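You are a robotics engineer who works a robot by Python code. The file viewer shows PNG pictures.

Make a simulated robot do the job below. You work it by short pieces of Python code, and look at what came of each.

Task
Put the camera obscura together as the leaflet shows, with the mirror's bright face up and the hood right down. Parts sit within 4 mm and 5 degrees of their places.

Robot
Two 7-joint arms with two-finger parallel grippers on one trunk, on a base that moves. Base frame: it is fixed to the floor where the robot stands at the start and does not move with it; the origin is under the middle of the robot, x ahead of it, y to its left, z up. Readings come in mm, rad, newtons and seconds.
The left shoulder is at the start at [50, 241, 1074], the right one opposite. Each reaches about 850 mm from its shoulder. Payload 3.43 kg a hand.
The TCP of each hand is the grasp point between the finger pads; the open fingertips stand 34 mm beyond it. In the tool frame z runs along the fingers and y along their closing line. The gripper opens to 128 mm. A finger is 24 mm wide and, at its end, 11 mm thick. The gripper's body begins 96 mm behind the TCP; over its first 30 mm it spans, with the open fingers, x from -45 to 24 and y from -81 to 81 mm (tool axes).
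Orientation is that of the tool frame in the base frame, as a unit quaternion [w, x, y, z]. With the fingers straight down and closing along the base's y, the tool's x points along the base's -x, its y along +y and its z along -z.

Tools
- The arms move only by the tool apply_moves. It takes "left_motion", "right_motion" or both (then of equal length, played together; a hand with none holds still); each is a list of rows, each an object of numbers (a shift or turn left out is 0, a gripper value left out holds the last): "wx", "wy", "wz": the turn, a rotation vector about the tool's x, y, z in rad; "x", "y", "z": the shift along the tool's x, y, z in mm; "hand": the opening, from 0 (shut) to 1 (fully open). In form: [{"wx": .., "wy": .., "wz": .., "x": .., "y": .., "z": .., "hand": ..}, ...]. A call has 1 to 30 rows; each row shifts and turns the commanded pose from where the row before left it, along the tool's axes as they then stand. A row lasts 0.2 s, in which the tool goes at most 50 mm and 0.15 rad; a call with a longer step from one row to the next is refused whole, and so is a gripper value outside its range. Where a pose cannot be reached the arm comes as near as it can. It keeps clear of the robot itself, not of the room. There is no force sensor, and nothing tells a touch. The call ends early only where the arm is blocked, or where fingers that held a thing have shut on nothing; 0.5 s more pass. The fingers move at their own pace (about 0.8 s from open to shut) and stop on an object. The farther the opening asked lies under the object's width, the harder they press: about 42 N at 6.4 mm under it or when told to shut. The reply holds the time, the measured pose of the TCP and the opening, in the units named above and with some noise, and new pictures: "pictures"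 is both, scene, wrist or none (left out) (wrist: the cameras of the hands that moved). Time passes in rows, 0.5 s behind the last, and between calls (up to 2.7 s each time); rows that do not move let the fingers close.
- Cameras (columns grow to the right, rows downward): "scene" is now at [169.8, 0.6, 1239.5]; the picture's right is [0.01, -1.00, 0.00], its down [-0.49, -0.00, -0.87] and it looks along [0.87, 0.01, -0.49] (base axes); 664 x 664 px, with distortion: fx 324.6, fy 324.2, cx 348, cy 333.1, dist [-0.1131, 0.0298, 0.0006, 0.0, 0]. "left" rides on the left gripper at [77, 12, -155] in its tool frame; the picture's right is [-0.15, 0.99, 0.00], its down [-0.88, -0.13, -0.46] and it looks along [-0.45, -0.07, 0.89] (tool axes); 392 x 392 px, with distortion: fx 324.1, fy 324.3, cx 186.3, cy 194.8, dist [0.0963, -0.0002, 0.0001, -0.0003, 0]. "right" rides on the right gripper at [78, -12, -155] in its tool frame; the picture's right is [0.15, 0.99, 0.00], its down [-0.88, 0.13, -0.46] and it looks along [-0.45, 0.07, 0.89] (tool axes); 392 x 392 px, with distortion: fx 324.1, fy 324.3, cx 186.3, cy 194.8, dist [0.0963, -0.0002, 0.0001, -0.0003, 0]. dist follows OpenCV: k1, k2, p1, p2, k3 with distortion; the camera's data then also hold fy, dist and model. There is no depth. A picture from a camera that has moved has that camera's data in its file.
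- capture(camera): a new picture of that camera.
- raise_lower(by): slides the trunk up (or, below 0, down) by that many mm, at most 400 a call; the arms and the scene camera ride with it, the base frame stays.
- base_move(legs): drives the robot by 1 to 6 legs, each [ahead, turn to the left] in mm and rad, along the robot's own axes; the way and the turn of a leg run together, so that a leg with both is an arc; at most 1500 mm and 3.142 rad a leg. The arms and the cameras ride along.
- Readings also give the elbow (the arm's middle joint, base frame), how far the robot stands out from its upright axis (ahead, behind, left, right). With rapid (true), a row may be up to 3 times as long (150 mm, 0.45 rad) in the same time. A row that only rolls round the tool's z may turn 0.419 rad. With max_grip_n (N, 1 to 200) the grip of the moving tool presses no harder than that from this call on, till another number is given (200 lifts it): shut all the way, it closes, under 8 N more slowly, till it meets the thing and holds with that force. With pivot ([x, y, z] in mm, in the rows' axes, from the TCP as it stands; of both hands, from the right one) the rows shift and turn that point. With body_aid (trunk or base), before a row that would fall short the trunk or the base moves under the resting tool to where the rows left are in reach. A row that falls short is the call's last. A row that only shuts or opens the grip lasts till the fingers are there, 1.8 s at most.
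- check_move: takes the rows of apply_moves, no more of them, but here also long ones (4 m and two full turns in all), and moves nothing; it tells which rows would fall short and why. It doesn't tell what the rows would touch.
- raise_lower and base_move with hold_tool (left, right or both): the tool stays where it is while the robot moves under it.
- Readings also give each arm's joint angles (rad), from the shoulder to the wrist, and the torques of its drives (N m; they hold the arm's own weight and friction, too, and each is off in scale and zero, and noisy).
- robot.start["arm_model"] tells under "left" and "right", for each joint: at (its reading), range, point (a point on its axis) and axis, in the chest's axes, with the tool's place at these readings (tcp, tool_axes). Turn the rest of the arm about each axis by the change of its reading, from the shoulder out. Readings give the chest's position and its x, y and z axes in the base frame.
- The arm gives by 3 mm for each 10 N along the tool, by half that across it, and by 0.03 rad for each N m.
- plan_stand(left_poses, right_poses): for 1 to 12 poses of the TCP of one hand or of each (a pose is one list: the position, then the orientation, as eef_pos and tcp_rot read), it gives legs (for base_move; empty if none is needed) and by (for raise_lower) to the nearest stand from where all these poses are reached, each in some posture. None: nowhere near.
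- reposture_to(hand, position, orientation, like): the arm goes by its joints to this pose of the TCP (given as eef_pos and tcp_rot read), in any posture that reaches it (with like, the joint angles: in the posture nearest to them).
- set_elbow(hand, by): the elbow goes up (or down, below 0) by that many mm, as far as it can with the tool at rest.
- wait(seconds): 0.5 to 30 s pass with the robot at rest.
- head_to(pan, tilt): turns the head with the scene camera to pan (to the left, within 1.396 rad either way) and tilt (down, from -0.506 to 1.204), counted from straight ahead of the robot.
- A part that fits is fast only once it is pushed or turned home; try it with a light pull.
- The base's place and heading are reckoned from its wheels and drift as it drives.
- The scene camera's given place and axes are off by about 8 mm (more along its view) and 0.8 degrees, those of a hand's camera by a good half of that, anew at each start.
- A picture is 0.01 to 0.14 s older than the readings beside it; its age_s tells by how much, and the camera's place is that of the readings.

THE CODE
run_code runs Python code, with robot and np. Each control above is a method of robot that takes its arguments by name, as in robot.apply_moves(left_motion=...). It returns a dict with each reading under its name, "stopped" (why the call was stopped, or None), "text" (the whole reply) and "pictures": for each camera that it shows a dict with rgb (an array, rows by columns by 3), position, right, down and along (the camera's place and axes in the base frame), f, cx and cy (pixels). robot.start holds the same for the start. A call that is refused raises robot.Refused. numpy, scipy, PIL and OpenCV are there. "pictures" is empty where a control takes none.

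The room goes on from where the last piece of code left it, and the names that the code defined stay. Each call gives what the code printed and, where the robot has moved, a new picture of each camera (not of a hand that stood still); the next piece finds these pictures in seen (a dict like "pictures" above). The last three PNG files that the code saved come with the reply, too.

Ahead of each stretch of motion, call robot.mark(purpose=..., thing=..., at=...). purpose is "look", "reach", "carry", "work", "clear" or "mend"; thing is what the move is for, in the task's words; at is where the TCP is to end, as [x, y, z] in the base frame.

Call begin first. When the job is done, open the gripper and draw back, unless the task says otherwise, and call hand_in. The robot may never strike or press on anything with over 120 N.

Request:
begin()

```text
The code runs in /workdir/runs/start0.
time: 0.0
left_eef_pos: [535.2, 287.0, 1028.8]
left_tcp_rot: [0.0, -0.001, 1.0, 0.0]
left_opening: 128.0
left_joint angles: [1.894, 0.688, -1.48, 1.223, -1.428, 1.93, -2.567]
left_joint torques: [16.82, -2.9, 7.51, -0.92, 0.24, 0.26, -0.07]
left_elbow: [288.6, 423.0, 1155.6]
right_eef_pos: [353.7, -118.5, 1133.5]
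right_tcp_rot: [0.0, 0.0, 1.0, 0.001]
right_opening: 128.1
right_joint angles: [2.155, 0.511, -1.319, 1.658, -0.956, 2.011, -1.785]
right_joint torques: [10.41, 0.59, 5.86, -2.08, 0.15, 0.19, -0.32]
right_elbow: [282.0, -378.7, 1232.2]
trunk travel left (down, up): [-245.0, 156.0]
robot x, y, heading: [1.5, -0.2, -0.002]
stands out: [581.0, 280.0, 486.0, 442.0]
chest position: [0.9, 0.5, 1074.2]
chest axes: [[1.0, 0.0, 0.0], [0.0, 1.0, 0.0], [0.0, 0.0, 1.0]]
head pan, tilt: [0.007, 0.517]
at 0 s; pictures: scene, right, left
```

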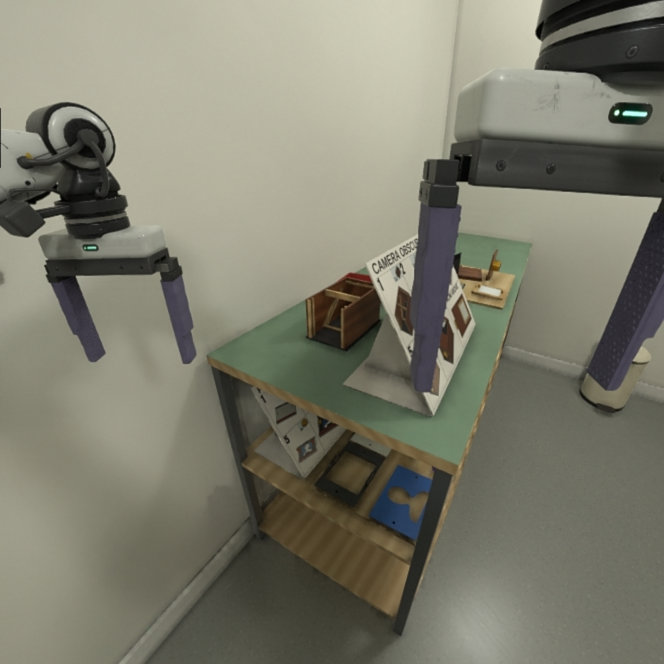

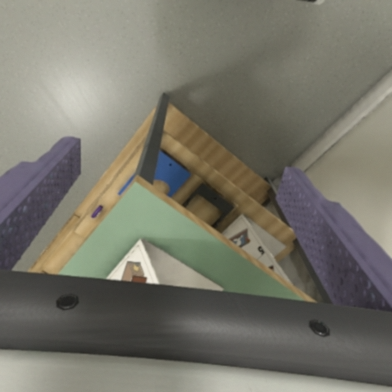

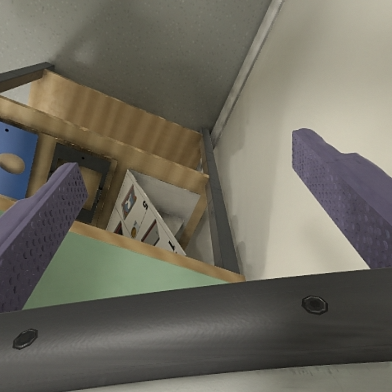

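```python
import cv2, json
from PIL import Image
print(robot.start.keys())
print({k:v for k,v in robot.start.items() if k not in ('pictures','text')})
p=robot.start['pictures']['scene']
print({k:v for k,v in p.items() if k!='rgb'})
def crop(p,x0,y0,x1,y1,s,name):
    im=Image.fromarray(p['rgb'][y0:y1,x0:x1]).resize((int((x1-x0)*s),int((y1-y0)*s)),Image.LANCZOS); im.save(name)
crop(p,190,200,560,500,3,'a.png')
```

```text
dict_keys(['stopped', 'text', 'time', 'left_eef_pos', 'left_tcp_rot', 'left_opening', 'left_joint angles', 'left_joint torques', 'left_elbow', 'right_eef_pos', 'right_tcp_rot', 'right_opening', 'right_joint angles', 'right_joint torques', 'right_elbow', 'trunk travel left (down, up)', 'robot x, y, heading', 'stands out', 'chest position', 'chest axes', 'head pan, tilt', 'pictures', 'arm_model'])
{'stopped': None, 'time': 0.0, 'left_eef_pos': [535.2, 287.0, 1028.8], 'left_tcp_rot': [0.0, -0.001, 1.0, 0.0], 'left_opening': 128.0, 'left_joint angles': [1.894, 0.688, -1.48, 1.223, -1.428, 1.93, -2.567], 'left_joint torques': [16.82, -2.9, 7.51, -0.92, 0.24, 0.26, -0.07], 'left_elbow': [288.6, 423.0, 1155.6], 'right_eef_pos': [353.7, -118.5, 1133.5], 'right_tcp_rot': [0.0, 0.0, 1.0, 0.001], 'right_opening': 128.1, 'right_joint angles': [2.155, 0.511, -1.319, 1.658, -0.956, 2.011, -1.785], 'right_joint torques': [10.41, 0.59, 5.86, -2.08, 0.15, 0.19, -0.32], 'right_elbow': [282.0, -378.7, 1232.2], 'trunk travel left (down, up)': [-245.0, 156.0], 'robot x, y, heading': [1.5, -0.2, -0.002], 'stands out': [581.0, 280.0, 486.0, 442.0], 'chest position': [0.9, 0.5, 1074.2], 'chest axes': [[1.0, 0.0, 0.0], [0.0, 1.0, 0.0], [0.0, 0.0, 1.0]], 'head pan, tilt': [0.007, 0.517], 'arm_model': {'left': {'at': [1.89386, 0.68801, -1.48091, 1.22313, -1.4282, 1.93068, -2.5679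], 'range': [[-1.15192, 2.96706], [-0.40143, 2.56563], [-2.56563, 2.56563], [0.03491, 2.51327], [-2.86234, 2.86234], [-2.00713, 2.00713], [-3.00197, 3.00197]], 'point': [[50.0, 176.8, 0.0], [50.0, 241.2, 0.0], [118.1, 300.2, 22.8], [288.5, 422.6, 81.7], [373.9, 391.2, 118.2], [534.4, 287.8, 190.1], [534.4, 287.8, 135.1]], 'axis': [[0.0, -1.0, 0.0], [-0.3174, 0.0, 0.9483], [-0.7325, -0.6351, -0.2452], [0.3702, -0.0694, -0.9264], [-0.7867, 0.5069, -0.3524], [0.5416, 0.8406, 0.0001], [-0.0002, 0.0001, 1.0]], 'slides': [False, False, False, False, False, False, False], 'tcp': [534.4, 287.7, -45.9], 'tool_axes': [[-1.0, -0.0014, -0.0002], [-0.0014, 1.0, -0.0001], [0.0002, -0.0001, -1.0]]}, 'right': {'at': [2.15566, 0.51068, -1.31877, 1.65824, -0.95731, 2.00992, -1.7846], 'range': [[-1.15192, 2.96706], [-0.40143, 2.56563], [-2.56563, 2.56563], [0.03491, 2.51327], [-2.86234, 2.86234], [-2.00713, 2.00713], [-3.00197, 3.00197]], 'point': [[50.0, -176.7, 0.0], [50.0, -241.1, 0.0], [117.6, -286.6, 44.8], [280.6, -375.8, 158.7], [314.1, -299.2, 209.9], [353.4, -118.8, 296.7], [353.3, -118.8, 241.7]], 'axis': [[0.0, -1.0, 0.0], [0.5521, 0.0, -0.8338], [0.7274, -0.4888, 0.4816], [-0.6363, -0.2176, 0.7402], [0.1926, 0.8842, 0.4255], [-0.9771, 0.2126, 0.0004], [-0.0004, 0.0004, -1.0]], 'slides': [False, False, False, False, False, False, False], 'tcp': [353.3, -118.7, 60.7], 'tool_axes': [[-1.0, 0.0004, 0.0004], [0.0004, 1.0, 0.0004], [-0.0004, 0.0004, -1.0]]}}}
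{'position': array([1.6980e+02, 6.0000e-01, 1.2395e+03]), 'right': array([ 0.0066, -1.    ,  0.    ]), 'down': array([-0.4935, -0.0033, -0.8698]), 'along': array([ 0.8697,  0.0058, -0.4935]), 'f': 324.6, 'cx': 348.0, 'cy': 333.1, 'fy': 324.2, 'dist': array([-0.1131,  0.0298,  0.0006,  0.    ,  0.    ]), 'model': 'radial', 'age_s': 0.1}
at 0 s; pictures: a.png
```

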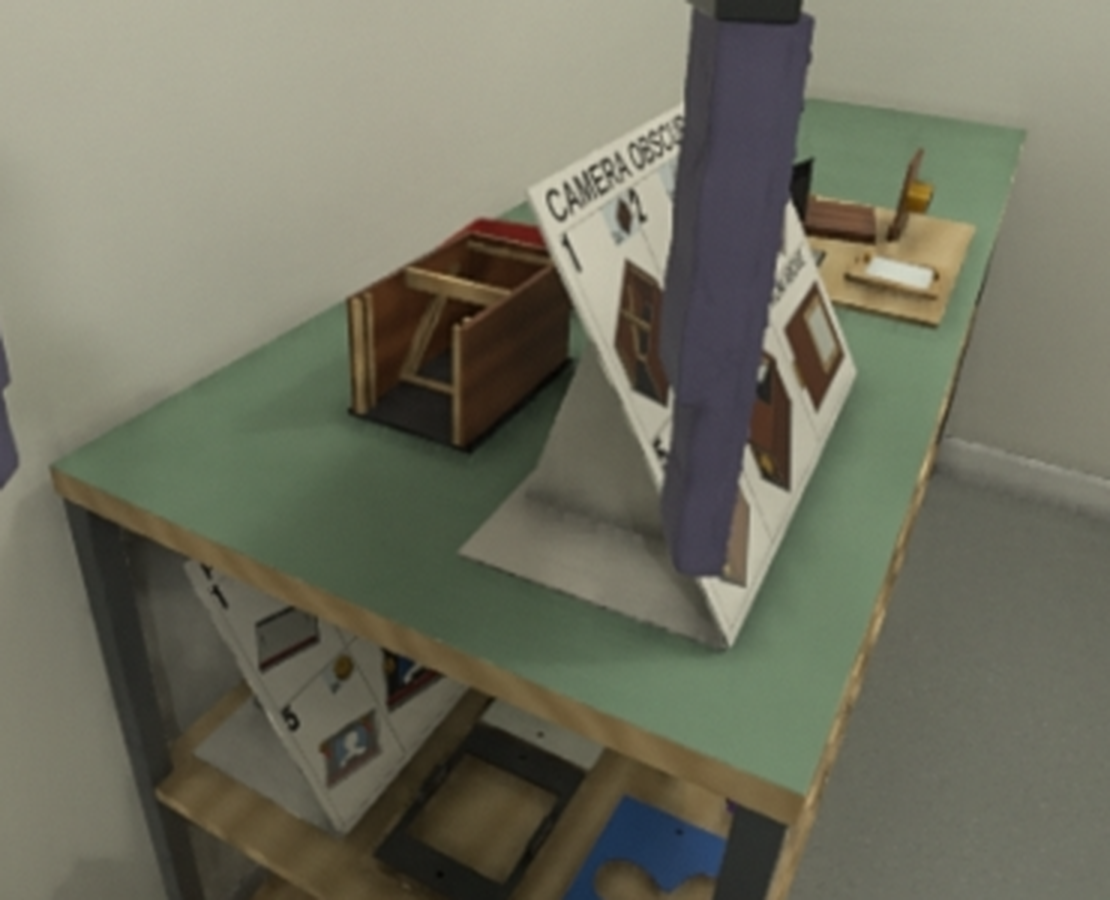

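```python
def K(p): return np.array([[p['f'],0,p['cx']],[0,p.get('fy',p['f']),p['cy']],[0,0,1.]])
def Rc(p):
    R=np.array([p['right'],p['down'],p['along']],float).T
    u,s,vt=np.linalg.svd(R); return u@vt
def ray(p,u,v):
    n=cv2.undistortPointsIter(np.array([[[u,v]]],float),K(p),np.array(p['dist'],float),None,None,(cv2.TERM_CRITERIA_COUNT|cv2.TERM_CRITERIA_EPS,100,1e-9))[0,0]
    d=Rc(p)@np.array([n[0],n[1],1.]); return np.array(p['position'],float),d/np.linalg.norm(d)
def onz(p,u,v,z):
    o,d=ray(p,u,v); return o+d*(z-o[2])/d[2]
def proj(p,X):
    X=np.atleast_2d(np.array(X,float)); c=(X-np.array(p['position']))@Rc(p)
    return cv2.projectPoints(c.reshape(-1,1,3),np.zeros(3),np.zeros(3),K(p),np.array(p['dist'],float))[0].reshape(-1,2)
def tri(*obs):
    A=np.zeros((3,3));b=np.zeros(3);rs=[]
    for p,u,v in obs:
        o,d=ray(p,u,v);M=np.eye(3)-np.outer(d,d);A+=M;b+=M@o;rs.append((o,M))
    X=np.linalg.solve(A,b); return X,[round(float(np.linalg.norm(M@(X-o))),1) for o,M in rs]
np.set_printoptions(precision=3,suppress=True)
P0=robot.start['pictures']; s0=P0['scene']
print(tri((s0,459,466),(P0['right'],137,177)))
print(tri((s0,208,356),(P0['left'],243,280)))
print(tri((s0,433,416),(P0['right'],141,239)))
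print(onz(s0,399,634,0))
for z in (740,750,760):
  print([onz(s0,*q,z) for q in [(459,466),(208,356),(532,243),(433,416),(476,325),(502,308),(515,275),(346,350),(306,338),(380,320)]])
print(onz(s0,505,357,0),onz(s0,663,402,0),onz(s0,600,410,0),onz(s0,130,663,0),onz(s0,250,540,0))
```

```text
(array([ 499.12 , -175.111,  808.991]), [2.6, 2.6])
(array([781.287, 329.935, 829.152]), [1.2, 1.2])
(array([ 626.177, -160.374,  797.084]), [1.0, 1.0])
[ 503.856 -151.97     0.   ]
[array([ 554.519, -201.526,  740.   ]), array([916.357, 401.341, 740.   ]), array([ 2283.343, -1217.369,   740.   ]), array([ 686.187, -180.578,  740.   ]), array([1107.758, -418.583,  740.   ]), array([1243.888, -565.715,  740.   ]), array([1620.892, -790.081,  740.   ]), array([952.131,  11.503, 740.   ]), array([1019.026,  134.041,  740.   ]), array([1140.191, -100.552,  740.   ])]
[array([ 546.817, -197.479,  750.   ]), array([901.411, 393.318, 750.   ]), array([ 2241.03 , -1192.985,   750.   ]), array([ 675.848, -176.951,  750.   ]), array([1088.98 , -410.191,  750.   ]), array([1222.384, -554.378,  750.   ]), array([1591.841, -774.251,  750.   ]), array([936.469,  11.285, 750.   ]), array([1002.024,  131.37 ,  750.   ]), array([1120.764,  -98.527,  750.   ])]
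[array([ 539.115, -193.433,  760.   ]), array([886.465, 385.295, 760.   ]), array([ 2198.717, -1168.602,   760.   ]), array([ 665.51 , -173.324,  760.   ]), array([1070.202, -401.799,  760.   ]), array([1200.881, -543.04 ,  760.   ]), array([1562.79 , -758.422,  760.   ]), array([920.806,  11.067, 760.   ]), array([985.023, 128.698, 760.   ]), array([1101.337,  -96.502,  760.   ])]
[ 2022.146 -1088.437     0.   ] [ 1525.304 -1893.399     0.   ] [ 1470.607 -1436.392     0.   ] [423.772 630.407   0.   ] [784.616 370.767   0.   ]
at 0 s; pictures: none, as the robot has not moved
```

```python
z=812
names=['cornerFL','cornerBL','cornerFR','leafL','leafR','trayFL','trayFR','box1','box2','box3']
pts={n:onz(s0,*q,z) for n,q in zip(names,[(459,466),(208,356),(532,243),(433,416),(476,325),(502,308),(515,275),(346,350),(306,338),(380,320)])}
e=pts['cornerFR']-pts['cornerFL'];print(e,np.linalg.norm(e),np.arctan2(e[1],e[0]));e/=np.linalg.norm(e);n=np.array([-e[1],e[0],0])
for k,v in pts.items(): print(k,v,(v-pts['cornerFL'])@e,(v-pts['cornerFL'])@n)
for q in [(600,410),(505,357),(663,402)]:
    v=onz(s0,*q,0);print((v-pts['cornerFL'])@e,(v-pts['cornerFL'])@n)
```

```text
[1479.624 -869.416    0.   ] 1716.1503628877886 -0.5312460544703945
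cornerFL [ 499.064 -172.39   812.   ] 0.0 0.0
cornerBL [808.745 343.576 812.   ] 5.606773411876438 601.7414812201904
cornerFR [ 1978.689 -1041.806   812.   ] 1716.1503628877883 1.268309101084662e-13
leafL [ 611.752 -154.462  812.   ] 88.07475715671961 72.54601441011626
leafR [ 972.557 -358.16   812.   ] 502.34669090142296 79.70899045810422
trayFL [1089.064 -484.084  812.   ] 666.5908113804077 30.163699657126227
trayFR [1411.725 -676.109  812.   ] 1042.062856543293 28.067642146530403
box1 [839.362   9.932 812.   ] 201.03148586927483 329.5916776628926
box2 [896.615 114.806 812.   ] 197.2628647726219 449.01688120341885
box3 [1000.315  -85.972  812.   ] 388.38665975056057 328.44593647274786
1477.9953576351083 -597.601085144035
1777.2423186764204 -18.188128748328477
1756.676885659298 -963.9118164207963
at 0 s; pictures: none, as the robot has not moved
```

```python
C0=pts['cornerFL'].copy();E=e.copy();N=n.copy()
# top left corner of the leaflet, assuming e of ~88
o,d=ray(s0,366,263); t=((pts['leafL']-o)@E)/(d@E); X=o+t*d; print(X,(X-C0)@N)
robot.mark(purpose="look",thing="floor in front of the bench",at=[353.7,-118.5,1133.5])
r=robot.head_to(pan=-1.15,tilt=0.85)
print(r['text'])
```

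```text
[ 687.523  -25.511 1078.324] 222.11103682772952
time: 1.8
left_eef_pos: [535.2, 287.0, 1028.8]
left_tcp_rot: [0.0, -0.001, 1.0, 0.0]
left_opening: 128.0
left_joint angles: [1.894, 0.688, -1.48, 1.223, -1.428, 1.93, -2.567]
left_joint torques: [16.8, -2.95, 7.63, -0.89, 0.24, 0.27, -0.07]
left_elbow: [288.6, 423.0, 1155.6]
right_eef_pos: [353.7, -118.5, 1133.5]
right_tcp_rot: [0.0, 0.0, 1.0, 0.001]
right_opening: 128.1
right_joint angles: [2.155, 0.511, -1.319, 1.658, -0.956, 2.011, -1.785]
right_joint torques: [10.27, 0.53, 5.86, -2.15, 0.14, 0.19, -0.31]
right_elbow: [282.0, -378.7, 1232.2]
trunk travel left (down, up): [-245.0, 156.0]
robot x, y, heading: [1.5, -0.2, -0.002]
stands out: [581.0, 280.0, 486.0, 442.0]
chest position: [0.9, 0.5, 1074.2]
chest axes: [[1.0, 0.0, 0.0], [0.0, 1.0, 0.0], [0.0, 0.0, 1.0]]
head pan, tilt: [-1.148, 0.85]
at 2 s; pictures: scene
```

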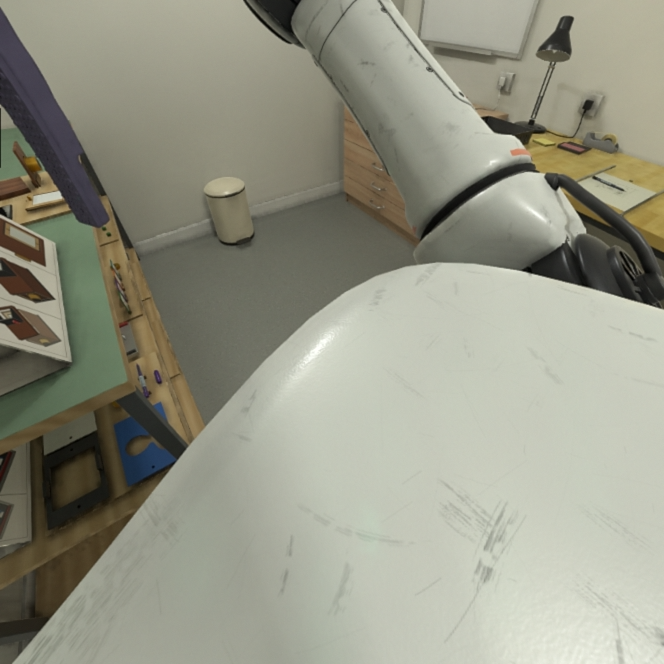

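```python
s1=r['pictures']['scene']
def en(v): return np.array([(v-C0)@E,(v-C0)@N,v[2]])
for q,z in [((346,198),0),((415,245),0),((235,245),0),((585,220),740),((663,255),740),((530,145),740),((663,165),740),((585,220),850),((663,255),850)]:
    print(q,en(onz(s1,*q,z)))
print(en(np.zeros(3)))
```

```text
(346, 198) [ 1667.786 -1558.665     0.   ]
(415, 245) [  852.461 -1543.106     0.   ]
(235, 245) [1555.219 -570.173    0.   ]
(585, 220) [  -96.997 -1217.646   740.   ]
(663, 255) [ -322.249 -1232.726   740.   ]
(530, 145) [  397.219 -1691.461   740.   ]
(663, 165) [  -51.378 -2038.593   740.   ]
(585, 220) [-165.319 -959.338  850.   ]
(663, 255) [-337.661 -970.877  850.   ]
[-517.616 -104.199    0.   ]
at 2 s; pictures: none, as the robot has not moved
```

```python
def sim(st,legs):
    x,y,h=st;path=[]
    for a,t in legs:
        for i in range(100):
            x+=a/100*np.cos(h+t/200);y+=a/100*np.sin(h+t/200);h+=t/100;path.append((x,y,h))
    return np.array(path)
legs=[[0,-1.60],[1040,1.07],[200,1.571]]
pa=sim((-517.6,-104.2,0.531-0.002),legs);print(pa[-1],np.hypot(pa[:,0],pa[:,1]).min(),pa[:,1].min())
pb=sim((1.5,-0.2,-0.002),legs)[-1];print(pb)
c,s=np.cos(pb[2]),np.sin(pb[2])
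robot.mark(purpose="reach",thing="front of the bench with the camera obscura parts",at=[pb[0]+c*353.7+s*118.5,pb[1]+s*353.7-c*118.5,1263.5])
r=robot.raise_lower(by=130);print(r['stopped'],r['left_eef_pos'])
r=robot.head_to(pan=0,tilt=0.8)
r=robot.base_move(legs=legs);print(r['text'])
```

```text
[ 461.94  -483.147    1.57 ] 478.7070195986769 -610.354582646431
[ 654.261 -823.002    1.039]
None [534.9, 287.8, 1156.2]
time: 19.1
left_eef_pos: [657.4, -255.2, 1157.7]
left_tcp_rot: [0.0, -0.482, 0.876, 0.0]
left_opening: 128.0
left_joint angles: [1.897, 0.688, -1.485, 1.222, -1.426, 1.93, -2.569]
left_joint torques: [16.88, -2.55, 7.55, -0.91, 0.25, 0.26, -0.08]
left_elbow: [411.8, -392.0, 1285.5]
right_eef_pos: [901.8, -626.5, 1264.3]
right_tcp_rot: [0.0, -0.481, 0.877, -0.001]
right_opening: 128.1
right_joint angles: [2.155, 0.511, -1.318, 1.658, -0.958, 2.011, -1.784]
right_joint torques: [10.35, 0.36, 5.79, -2.22, 0.18, 0.22, -0.31]
right_elbow: [1083.3, -823.5, 1361.7]
trunk travel left (down, up): [-374.0, 27.0]
robot x, y, heading: [612.3, -861.9, 1.006]
stands out: [582.0, 280.0, 486.0, 442.0]
chest position: [612.3, -861.0, 1203.5]
chest axes: [[0.5367, 0.8438, -0.0001], [-0.8438, 0.5367, -0.0003], [-0.0002, 0.0002, 1.0]]
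head pan, tilt: [-0.002, 0.799]
cut short: leg 2, 3
at 19 s; pictures: scene, right, left
```

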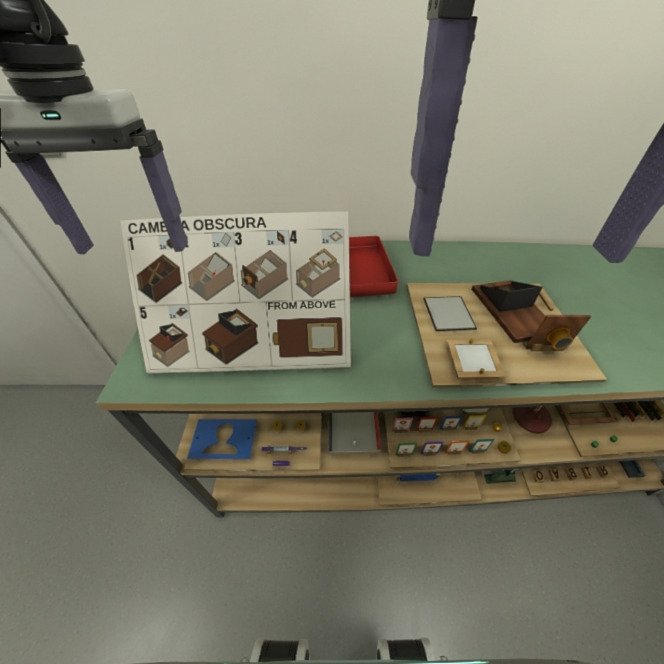

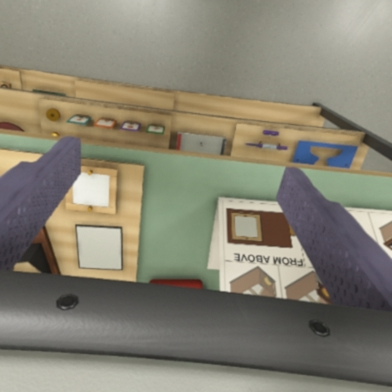

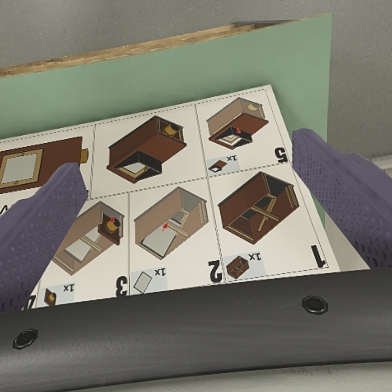

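```python
def cap(cam,n=6):
    ps=[robot.capture(camera=cam)['pictures'][cam] for i in range(n)]
    p=dict(ps[-1]);p['rgb']=np.clip(np.mean([q['rgb'].astype(float) for q in ps],0)+.5,0,255).astype(np.uint8)
    for k in ('position','right','down','along'): p[k]=np.mean([q[k] for q in ps],0)
    return p
s2=cap('scene');l2=cap('left');r2=cap('right')
crop(s2,115,205,360,380,6,'a.png')
Image.fromarray(l2['rgb'][70:320,0:340][::-1,::-1]).resize((1530,1125),Image.LANCZOS).save('b.png')
crop(s2,395,265,615,395,7,'c.png')
```

```text
at 19 s; pictures: a.png, b.png, c.png
```

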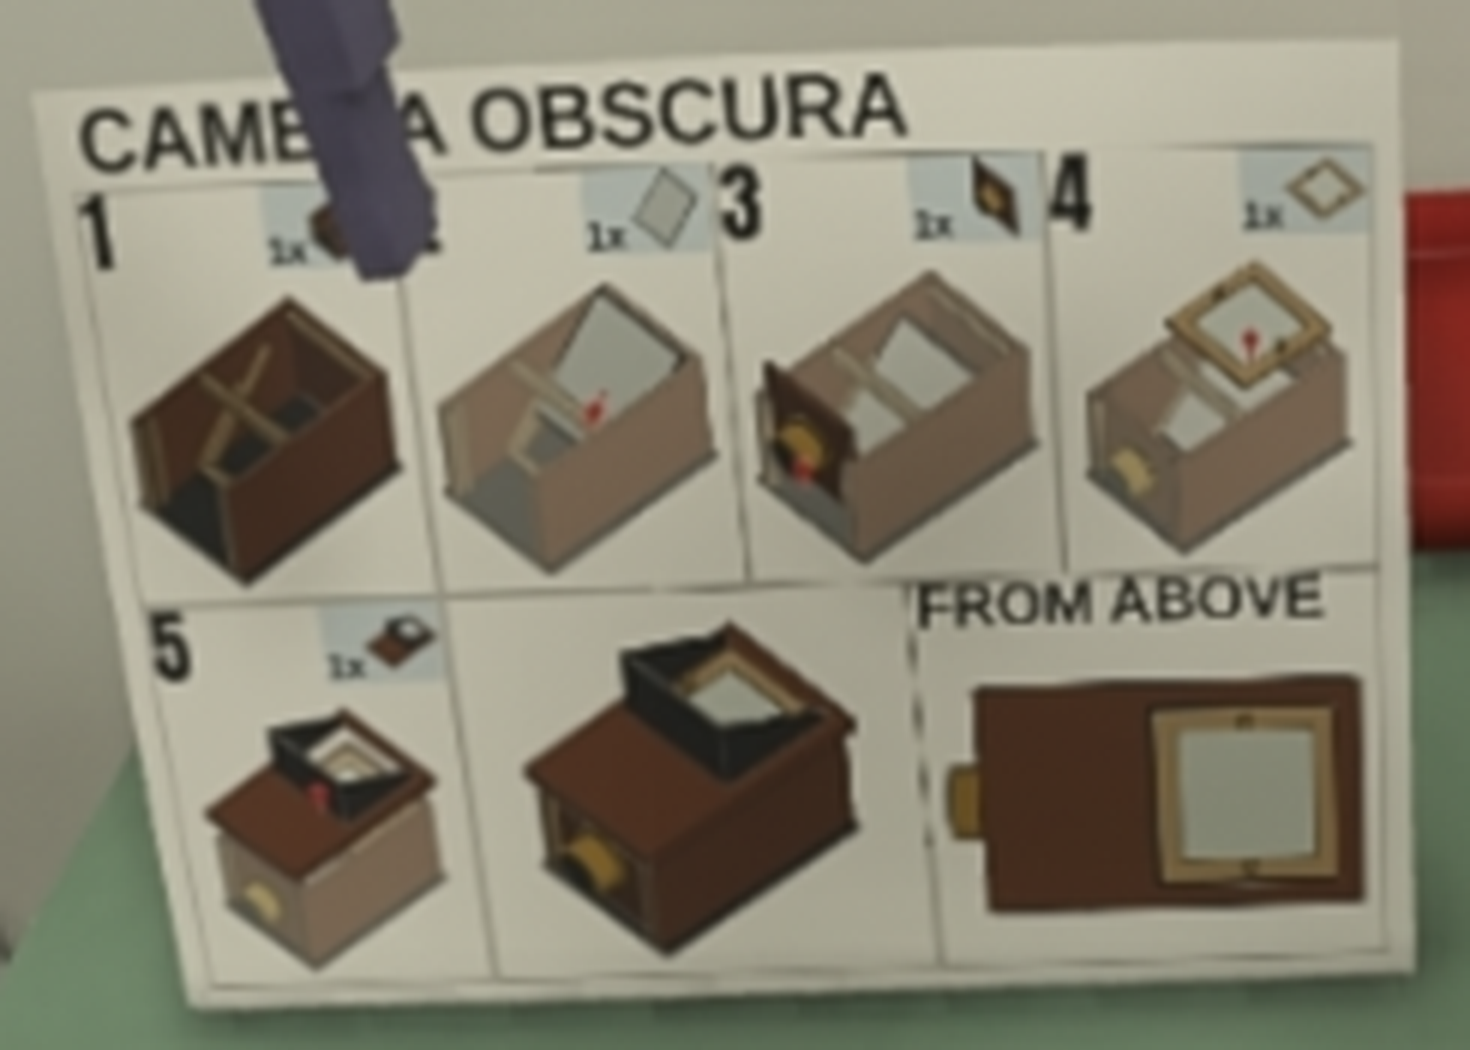

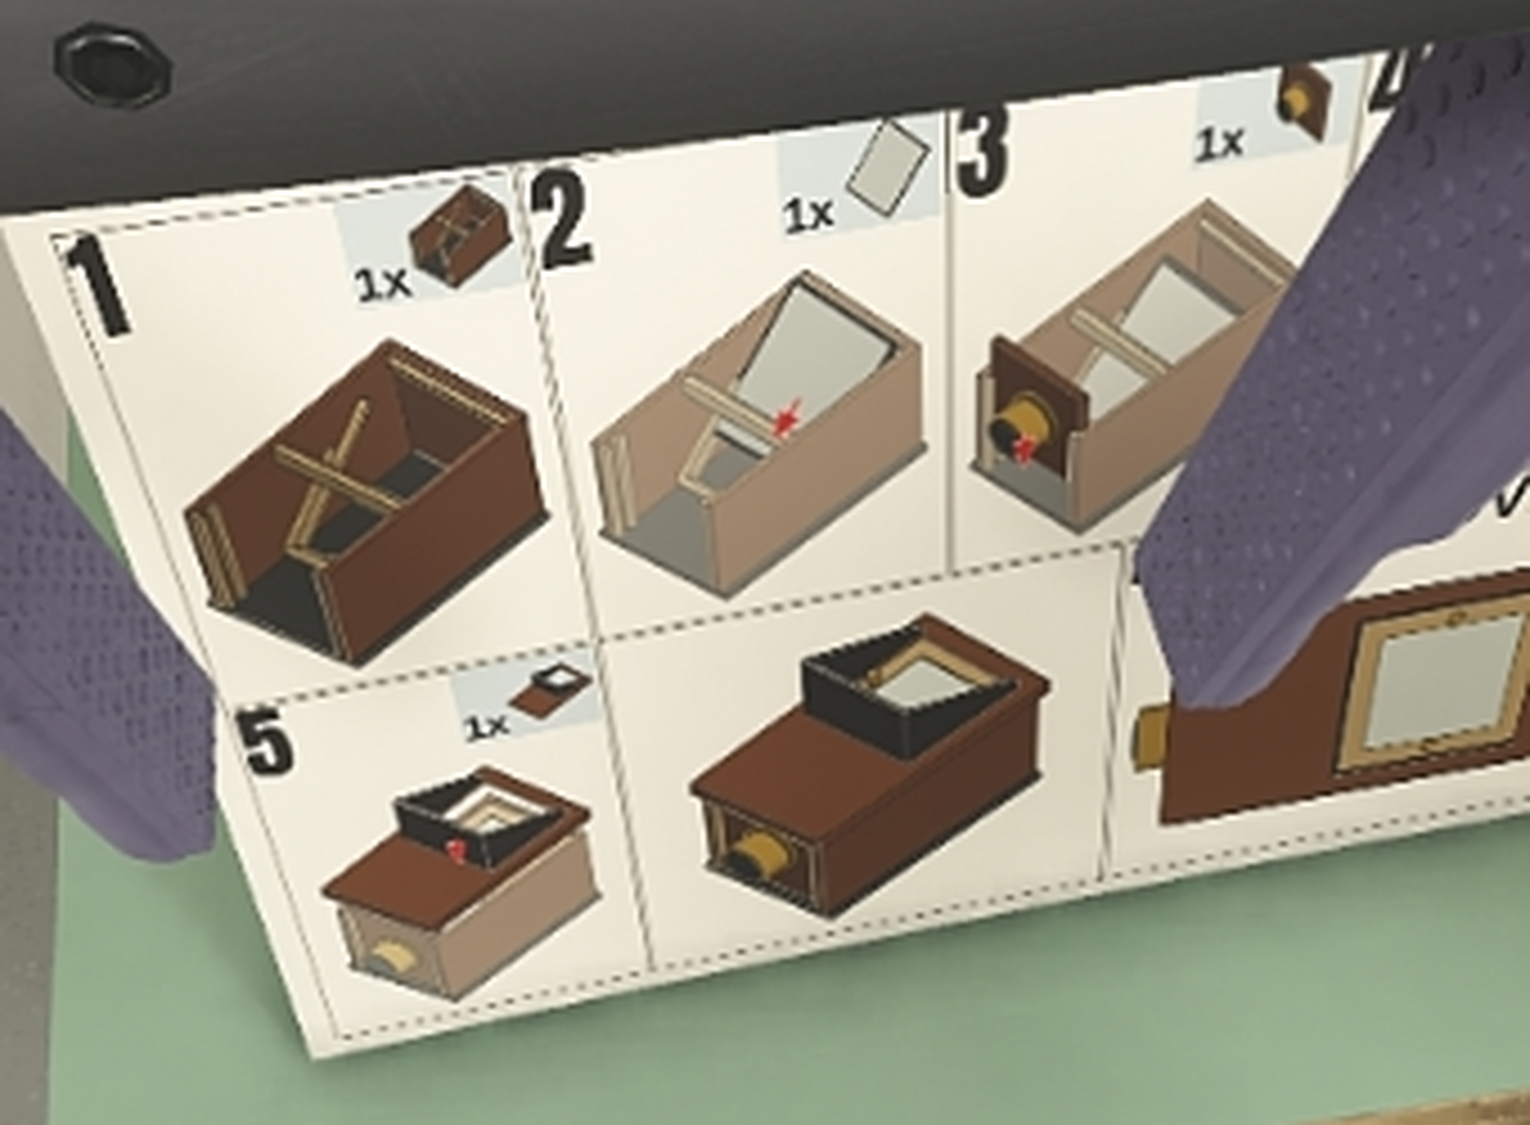

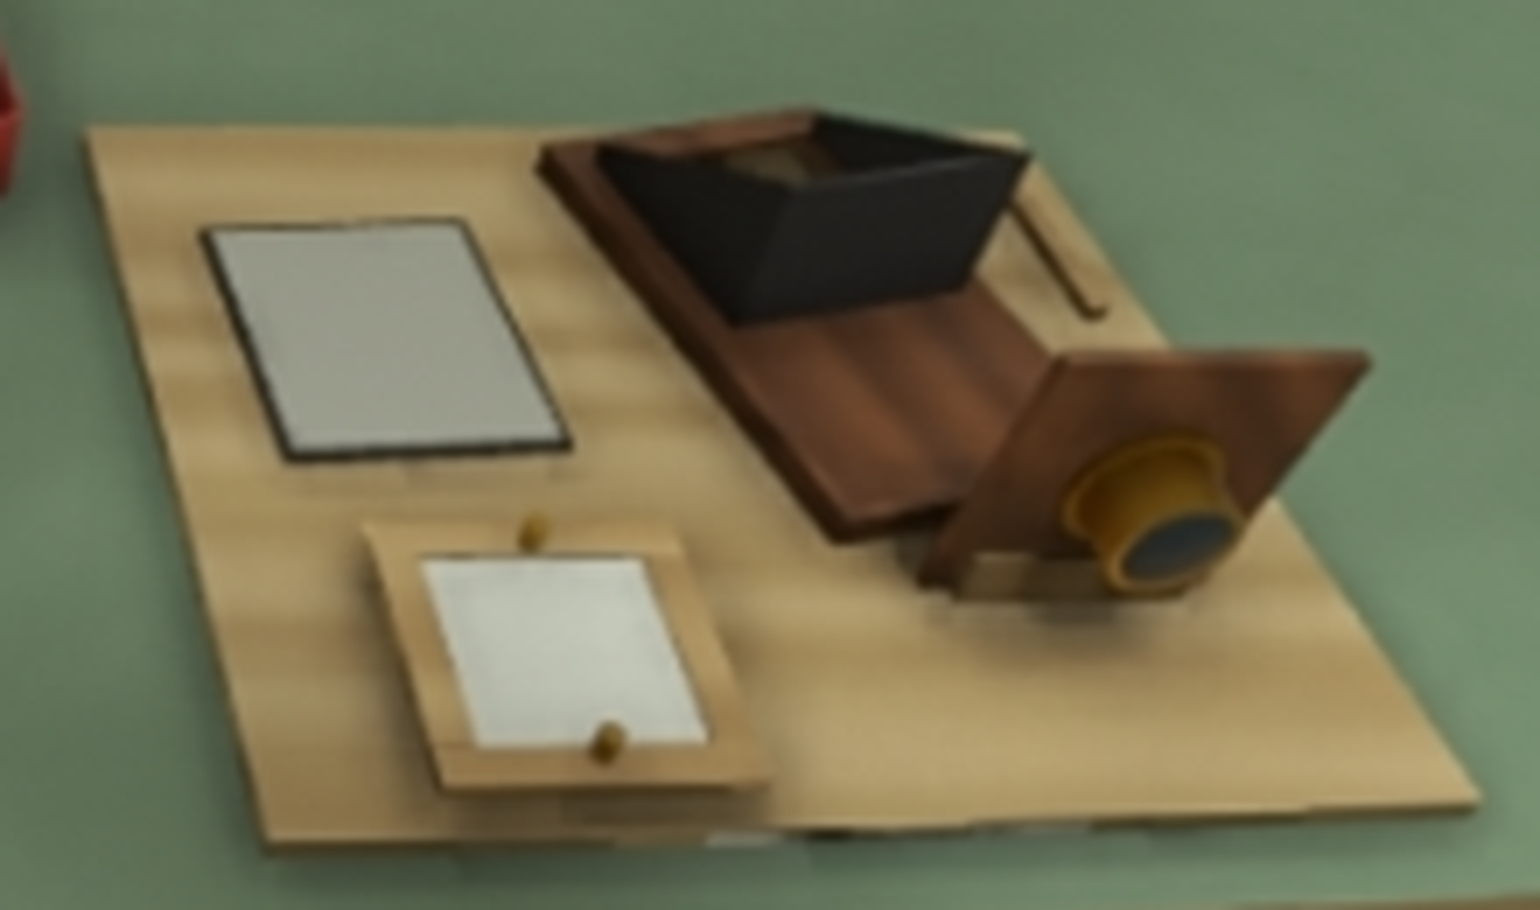

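```python
from PIL import ImageDraw
def view(p,x0,y0,x1,y1,s,name,lines=(),dots=(),grid=10,gamma=1.0):
    a=p['rgb'][y0:y1,x0:x1]
    if gamma!=1: a=(255*(a/255.)**gamma).astype(np.uint8)
    im=Image.fromarray(a).resize((int((x1-x0)*s),int((y1-y0)*s)),Image.BICUBIC);d=ImageDraw.Draw(im)
    T=lambda q:((q[0]-x0+.5)*s,(q[1]-y0+.5)*s)
    if grid:
        for x in range(-(-x0//grid)*grid,x1,grid):
            d.text((T((x,0))[0]+2,0),str(x),fill=(255,255,0))
            for y in range(-(-y0//grid)*grid,y1,grid):
                c=T((x,y));d.rectangle([c[0]-.5,c[1]-.5,c[0]+.5,c[1]+.5],fill=(0,255,255))
        for y in range(-(-y0//grid)*grid,y1,grid): d.text((0,T((0,y))[1]+2),str(y),fill=(255,255,0))
    for L in lines:
        L=np.array(L,float)
        for a_,b_ in zip(L[:-1],L[1:]):
            Xs=np.linspace(a_,b_,8)
            if (((Xs-p['position'])@p['along'])<20).any(): continue
            d.line([T(q) for q in proj(p,Xs)],fill=(0,255,0),width=1)
    for X in dots:
        c=T(proj(p,X)[0]);d.ellipse([c[0]-3,c[1]-3,c[0]+3,c[1]+3],outline=(255,0,255))
    im.save(name)
view(r2,0,130,170,290,7,'a.png')
view(s0,295,262,395,357,12,'b.png',gamma=0.7)
print(tri((s2,98,403),(l2,333,13)))
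print(tri((s2,146.5,373),(l2,270,85)))
print(tri((s2,351,367),(r2,218,197)))
print(tri((s2,432.5,385),(r2,144,165)))
```

```text
(array([ 456.509, -199.48 ,  822.244]), [1.3, 1.3])
(array([ 561.271, -183.257,  831.694]), [3.9, 3.9])
(array([ 939.622, -365.972,  785.949]), [3.5, 3.5])
(array([1050.516, -502.289,  795.671]), [3.8, 3.8])
at 19 s; pictures: a.png, b.png
```

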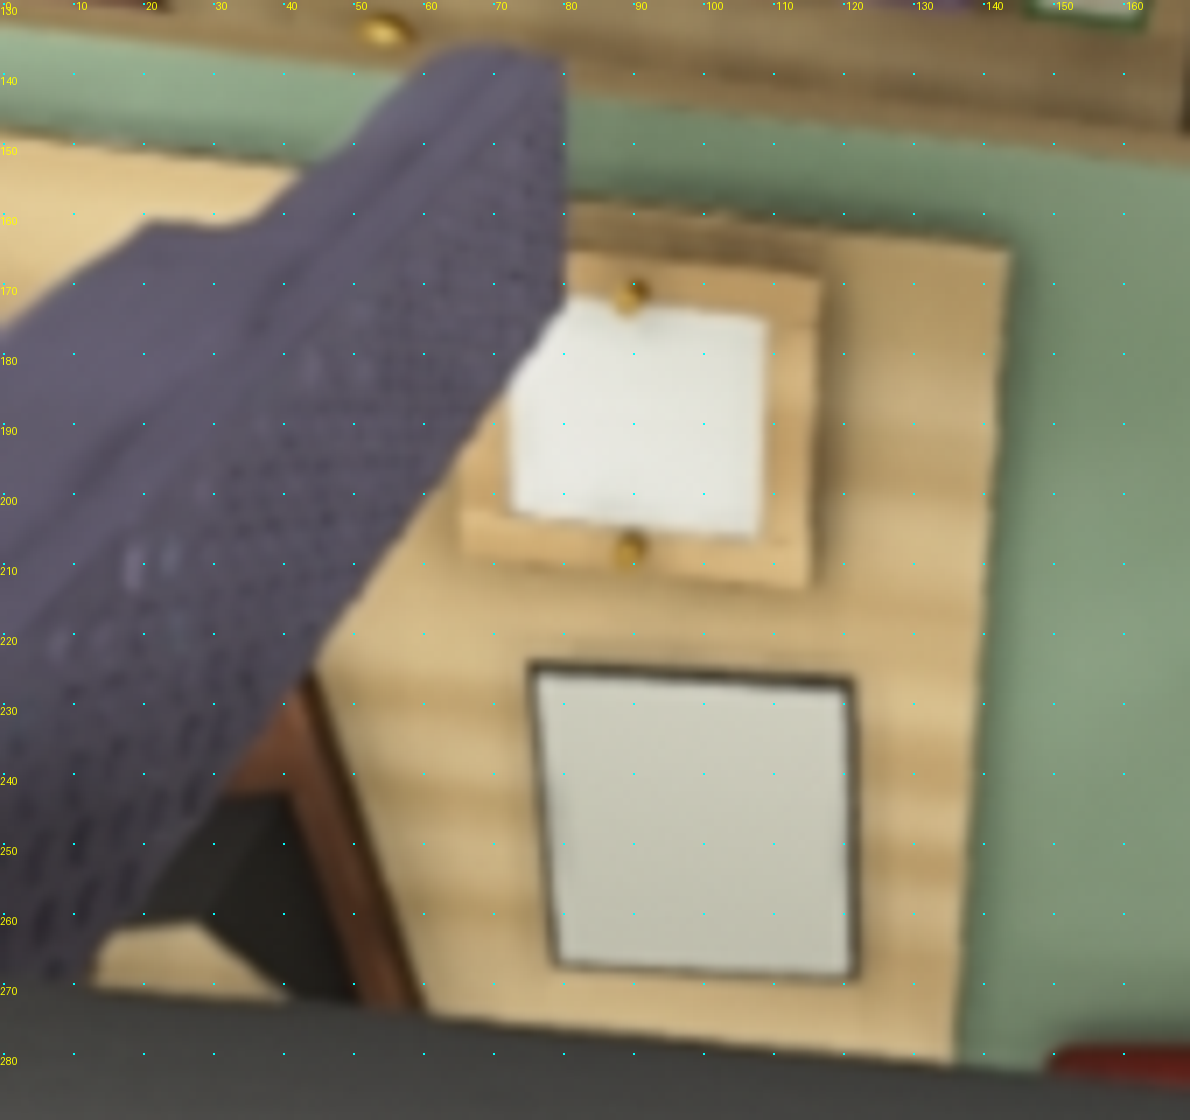

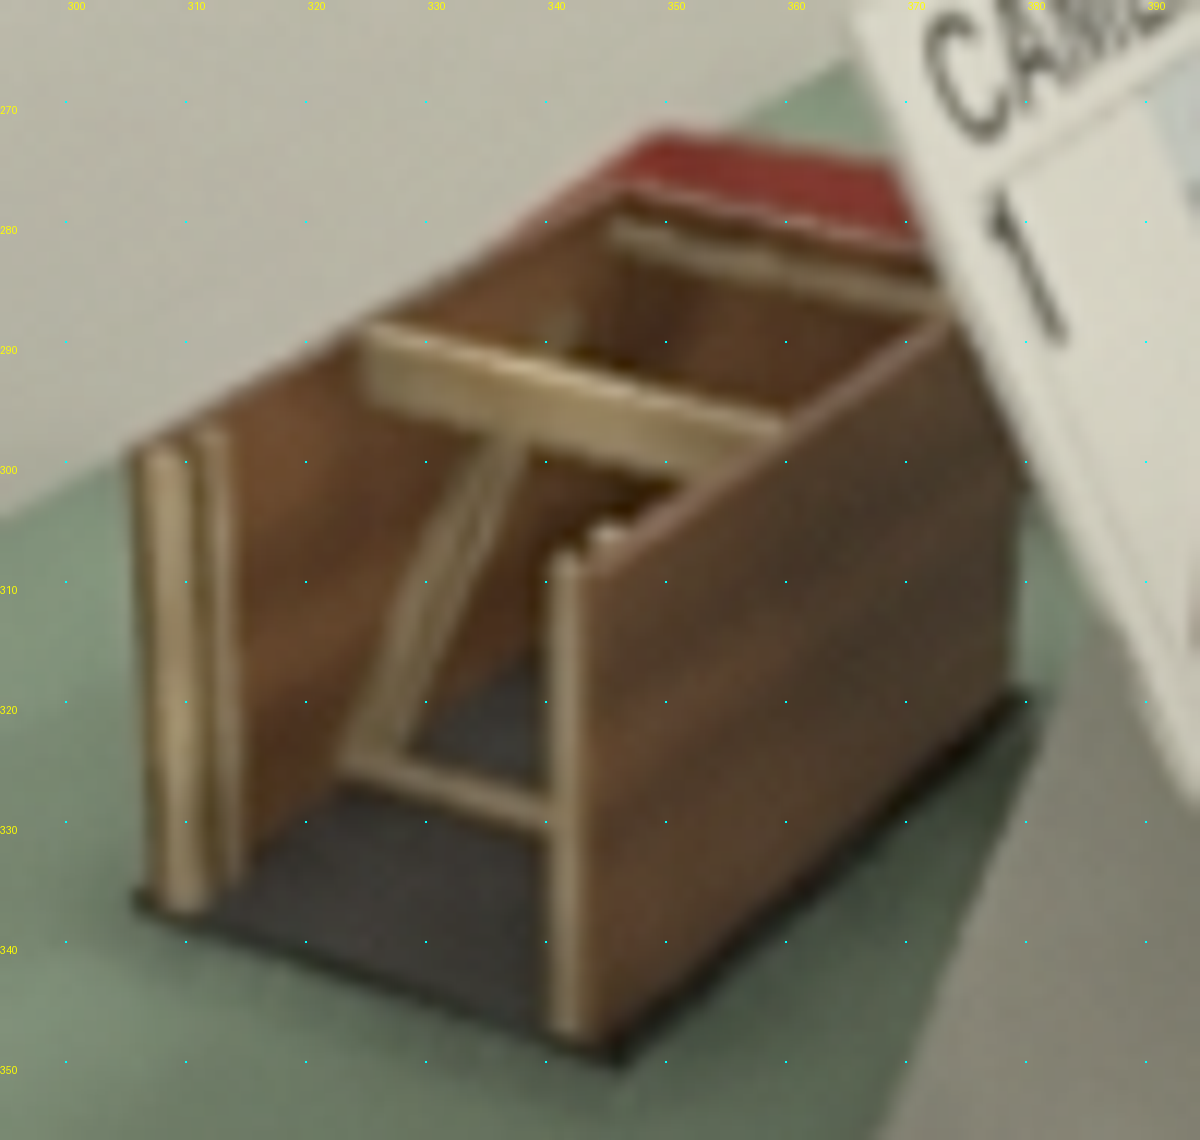

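```python
from scipy.spatial.transform import Rotation as Rot
from scipy.optimize import least_squares
st=r
def torob(X,st):
    x,y,h=st['robot x, y, heading'];c,s=np.cos(h),np.sin(h);d=np.array(X)-[x,y,0]
    return np.array([c*d[0]+s*d[1],-s*d[0]+c*d[1],d[2]])
view(s2,220,600,460,664,5,'a.png')
for z in (50,100,150,200):
    print(z,[torob(onz(s2,u,v,z),st) for u,v in [(256,640),(308,640),(380,640),(428,640)]])
print(torob(s2['position'],st))
z=812
for nm,q in dict(cFL=(98,403),edgeR=(660,391),backL=(385,240),backR=(655,247),leafL=(146.5,373),leafR=(351,367),trFL=(432.5,385.5),trFR=(606,379),trBL=(407,283),trBR=(540,283.5)).items():
    print(nm,torob(onz(s2,*q,z),st))
M2=[(423,297.5),(461.3,295.7),(476.5,327.3),(435.3,329.3)]
Mr=[(122.5,269.8),(77.5,268),(74.5,224.2),(121.7,226.7)]
X=[tri((s2,*a),(r2,*b)) for a,b in zip(M2,Mr)]
for x in X: print(torob(x[0],st),x[1])
for z in (815,830):
    X=[onz(s2,*a,z) for a in M2];print([np.linalg.norm(X[i]-X[i-1]) for i in range(4)])
    X=[onz(r2,*a,z) for a in Mr];print([np.linalg.norm(X[i]-X[i-1]) for i in range(4)])
view(s0,450,240,530,315,12,'b.png',gamma=0.8)
```

```text
50 [array([116.144, 278.669,  50.   ]), array([118.453, 120.537,  50.   ]), array([118.017, -97.546,  50.   ]), array([ 115.315, -243.351,   50.   ])]
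100 [array([117.798, 267.871, 100.   ]), array([120.018, 115.857, 100.   ]), array([119.599, -93.788, 100.   ]), array([ 117.001, -233.952,  100.   ])]
150 [array([119.453, 257.073, 150.   ]), array([121.583, 111.178, 150.   ]), array([121.18 , -90.029, 150.   ]), array([ 118.687, -224.552,  150.   ])]
200 [array([121.107, 246.275, 200.   ]), array([123.148, 106.498, 200.   ]), array([122.762, -86.271, 200.   ]), array([ 120.374, -215.153,  200.   ])]
[ 158.899   -0.415 1342.3  ]
cFL [481.727 496.92  812.   ]
edgeR [ 503.012 -658.732  812.   ]
backL [1091.811 -122.302  812.   ]
backR [ 1094.841 -1081.701   812.   ]
leafL [558.012 424.925 812.   ]
leafR [576.502  -8.075 812.   ]
trFL [ 528.68 -169.64  812.  ]
trFR [ 536.757 -551.671  812.   ]
trBL [ 863.235 -162.24   812.   ]
trBR [ 868.256 -543.2    812.   ]
[ 822.881 -205.778  791.321] [4.2, 4.2]
[ 830.879 -312.592  791.772] [4.5, 4.5]
[ 701.708 -316.573  798.983] [5.2, 5.2]
[ 693.037 -212.948  800.696] [5.3, 5.3]
[np.float64(115.35688989829228), np.float64(102.76630618523033), np.float64(116.87873215789409), np.float64(100.25032923655922)]
[np.float64(119.67114658947301), np.float64(103.21336851104753), np.float64(120.0492260391268), np.float64(100.79067472631847)]
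[np.float64(112.07535500643866), np.float64(99.84293316649634), np.float64(113.5539057168389), np.float64(97.39852772214908)]
[np.float64(116.6977041530939), np.float64(100.64884883626591), np.float64(117.06638954651972), np.float64(98.28635118665515)]
at 19 s; pictures: a.png, b.png
```

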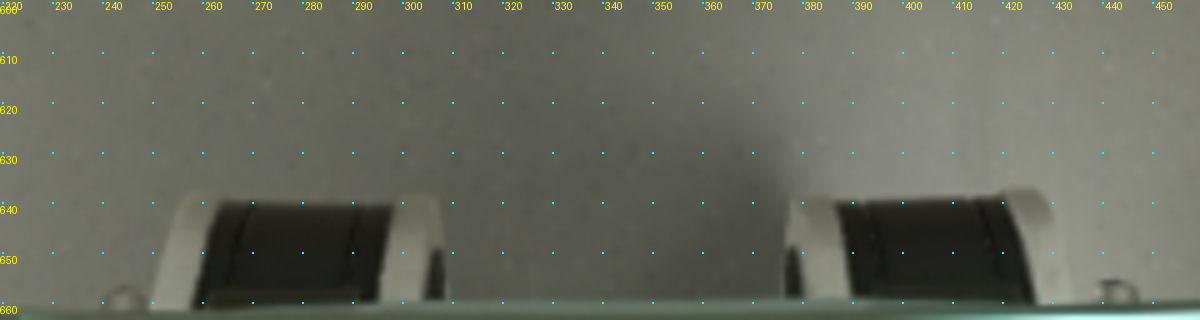

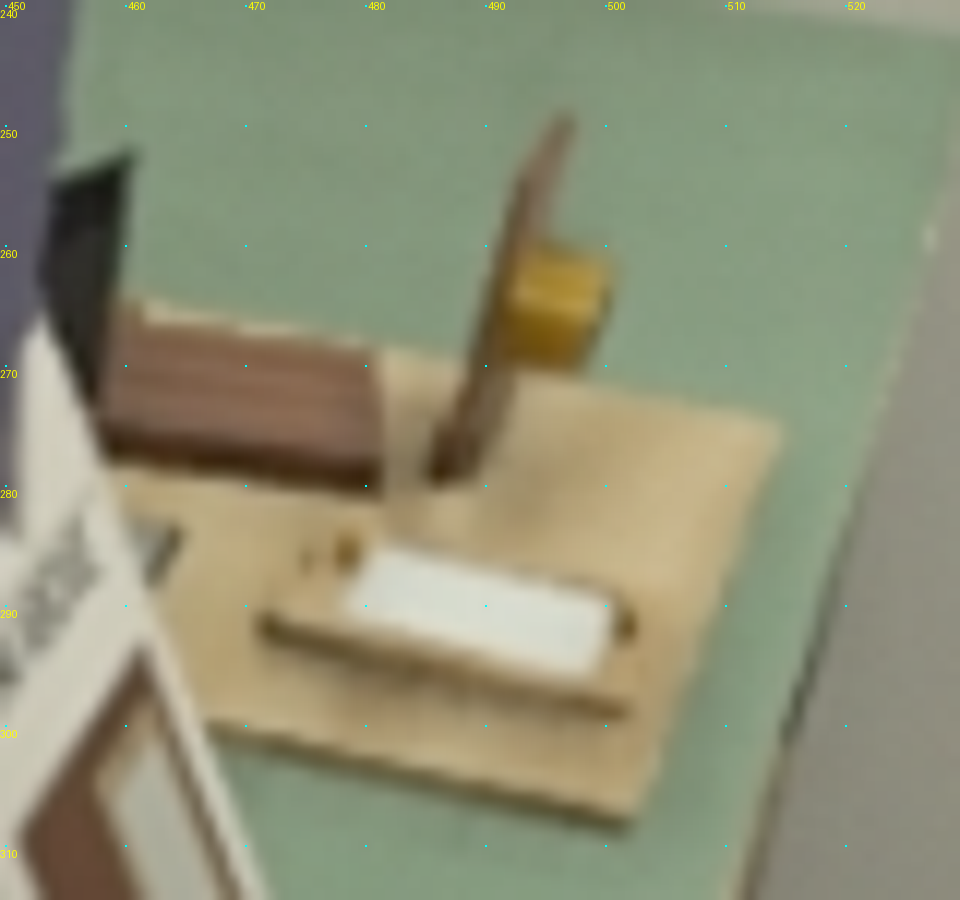

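```python
for z in (800,812,825):
    print(z,torob(onz(l2,333,13,z),st),torob(onz(l2,5,79,z),st),torob(onz(r2,168,152.5,z),st),torob(onz(r2,2,133,z),st),torob(onz(r2,385,173,z),st))
AM=robot.start['arm_model']
def fk(h,q):
    m=AM[h];R=np.eye(3);t=np.zeros(3);P=[]
    for i in range(7):
        a=np.array(m['axis'][i]);a=a/np.linalg.norm(a);p=np.array(m['point'][i]);P.append(R@p+t)
        Ri=Rot.from_rotvec(a*(q[i]-m['at'][i])).as_matrix()
        t=t+R@(p-Ri@p);R=R@Ri
    return R@np.array(m['tcp'])+t,R@np.array(m['tool_axes']).T,np.array(P)
def ik(h,p,R,q0):
    lo,hi=np.array(AM[h]['range']).T
    def f(q):
        a,b,_=fk(h,q);return np.r_[a-p,300*Rot.from_matrix(b.T@R).as_rotvec(),0.5*(q-q0)]
    s=least_squares(f,np.clip(q0,lo+.03,hi-.03),bounds=(lo+.02,hi-.02));return s.x,np.linalg.norm(s.fun[:6])
def Rtool(yaw,pitch=0.):
    # yaw: direction of -tool x; pitch>0: fingers lean toward that direction
    return Rot.from_euler('z',yaw).as_matrix()@Rot.from_euler('y',-pitch).as_matrix()@np.diag([-1.,1,-1])
print(torob(onz(s2,568,316,922),st),torob(onz(s2,525,289.5,880),st))
for er in (200,235,270):
  for zc in (1203,):
    q=np.array(st['right_joint angles']);print(er,zc)
    for nm,(e_,n_,z_),yw,pt in [('mir pick',(755,225,845),0,.6),('mir place',(370,390,965),1.57,-.2),('lens pick',(955,110,930),1.57,0),('lens place',(212,390,935),0,0),('lens up',(212,390,1050),0,0),('scr pick',(770,95,870),1.57,0),('scr place',(345,390,960),1.57,0),('hood pick',(915,240,885),1.57,0),('hood place',(295,390,985),0,0)]:
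        q,err=ik('right',np.array([n_+170,er-e_,z_-zc]),Rtool(yw,pt),q);print('  ',nm,round(err,1),q,fk('right',q)[2][3]+[0,0,zc])
```

```text
800 [477.836 493.672 800.   ] [492.334  27.083 800.   ] [ 499.964 -134.811  800.   ] [ 508.74  -449.481  800.   ] [483.269 303.447 800.   ]
812 [477.384 489.08  812.   ] [491.543  33.407 812.   ] [ 495.608 -134.741  812.   ] [ 504.214 -443.307  812.   ] [479.237 295.018 812.   ]
825 [476.895 484.106 825.   ] [490.686  40.259 825.   ] [ 490.889 -134.664  825.   ] [ 499.311 -436.619  825.   ] [474.869 285.885 825.   ]
[ 614.612 -444.423  922.   ] [ 752.491 -424.112  880.   ]
200 1203
   mir pick 0.1 [ 0.934  1.742 -1.587  1.792 -1.725  0.321 -2.982] [  23.07  -549.966 1222.548]
   mir place 145.7 [ 2.177  0.173 -2.546  1.894 -1.614  0.827 -2.982] [ 311.958 -283.547 1364.498]
   lens pick 122.6 [ 0.952  1.295 -2.546  0.055 -2.842 -1.447 -2.964] [ 117.995 -536.337 1134.318]
   lens place 0.0 [ 1.675  0.019 -1.913  0.956 -1.284  1.358 -2.253] [ 359.322 -228.342 1228.742]
   lens up 0.0 [ 1.852  0.016 -1.826  0.913 -1.196  1.552 -2.284] [ 349.447 -226.651 1284.412]
   scr pick 237.6 [ 1.463  1.413 -2.546  2.142 -2.842  1.024 -2.982] [ 107.649 -545.501 1180.145]
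   scr place 140.3 [ 2.175  0.236 -2.546  1.904 -1.644  0.647 -2.982] [ 309.531 -302.767 1362.205]
   hood pick 139.6 [ 1.031  1.078 -2.546  0.055 -2.842 -1.287 -2.823] [ 175.739 -508.988 1108.497]
   hood place 0.0 [ 1.835  0.249 -1.984  1.169 -1.192  1.365 -2.314] [ 346.463 -299.691 1274.985]
235 1203
   mir pick 0.0 [ 1.533  1.769 -2.095  1.904 -2.004  0.461 -2.773] [   5.631 -548.456 1194.685]
   mir place 143.7 [ 2.14   0.14  -2.465  1.845 -1.571  0.886 -2.982] [ 318.434 -271.988 1356.28 ]
   lens pick 135.2 [ 0.954  1.277 -2.546  0.055 -2.842 -1.494 -2.944] [ 122.337 -534.63  1131.495]
   lens place 214.3 [ 2.006  0.087 -2.546  1.677 -2.842 -0.029 -0.208] [ 337.931 -256.901 1318.549]
   lens up 191.1 [ 2.816 -0.381 -2.546  1.803 -2.842 -0.564  0.475] [ 156.329 -115.346 1466.411]
   scr pick 420.1 [ 2.947 -0.381 -2.546  2.493 -2.842 -0.486 -1.198] [ 121.02  -115.346 1478.041]
   scr place 246.3 [ 2.894 -0.381 -2.546  2.196 -2.842 -0.225 -1.148] [ 135.41  -115.346 1473.918]
   hood pick 589.3 [ 2.947 -0.381 -2.546  2.493 -2.842 -0.38  -1.192] [ 121.02  -115.346 1478.041]
   hood place 0.0 [ 1.865  0.133 -2.061  1.096 -1.094  1.329 -2.31 ] [ 349.012 -264.817 1283.836]
270 1203
   mir pick 0.0 [ 1.536  1.748 -2.116  2.006 -2.217  0.505 -2.53 ] [  11.758 -549.258 1193.982]
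   mir place 141.7 [ 2.034  0.154 -2.285  1.772 -1.571  1.066 -2.982] [ 331.927 -273.936 1329.271]
   lens pick 150.8 [ 0.956  1.257 -2.546  0.055 -2.842 -1.539 -2.922] [ 127.366 -532.52  1128.204]
   lens place 209.8 [ 2.115 -0.058 -2.546  1.652 -2.842 -0.149 -0.003] [ 322.757 -211.931 1348.801]
   lens up 182.5 [ 2.749 -0.381 -2.546  1.709 -2.842 -0.603  0.481] [ 173.761 -115.346 1458.684]
   scr pick 387.0 [ 2.947 -0.381 -2.546  2.493 -2.842 -0.47  -1.197] [ 121.02  -115.346 1478.041]
   scr place 233.1 [ 2.841 -0.381 -2.546  2.118 -2.842 -0.257 -1.143] [ 149.678 -115.346 1468.999]
   hood pick 556.5 [ 2.947 -0.381 -2.546  2.493 -2.842 -0.363 -1.192] [ 121.02  -115.346 1478.041]
   hood place 0.0 [ 1.825  0.043 -2.006  1.003 -1.121  1.368 -2.285] [ 352.674 -236.534 1272.804]
at 19 s; pictures: none, as the robot has not moved
```

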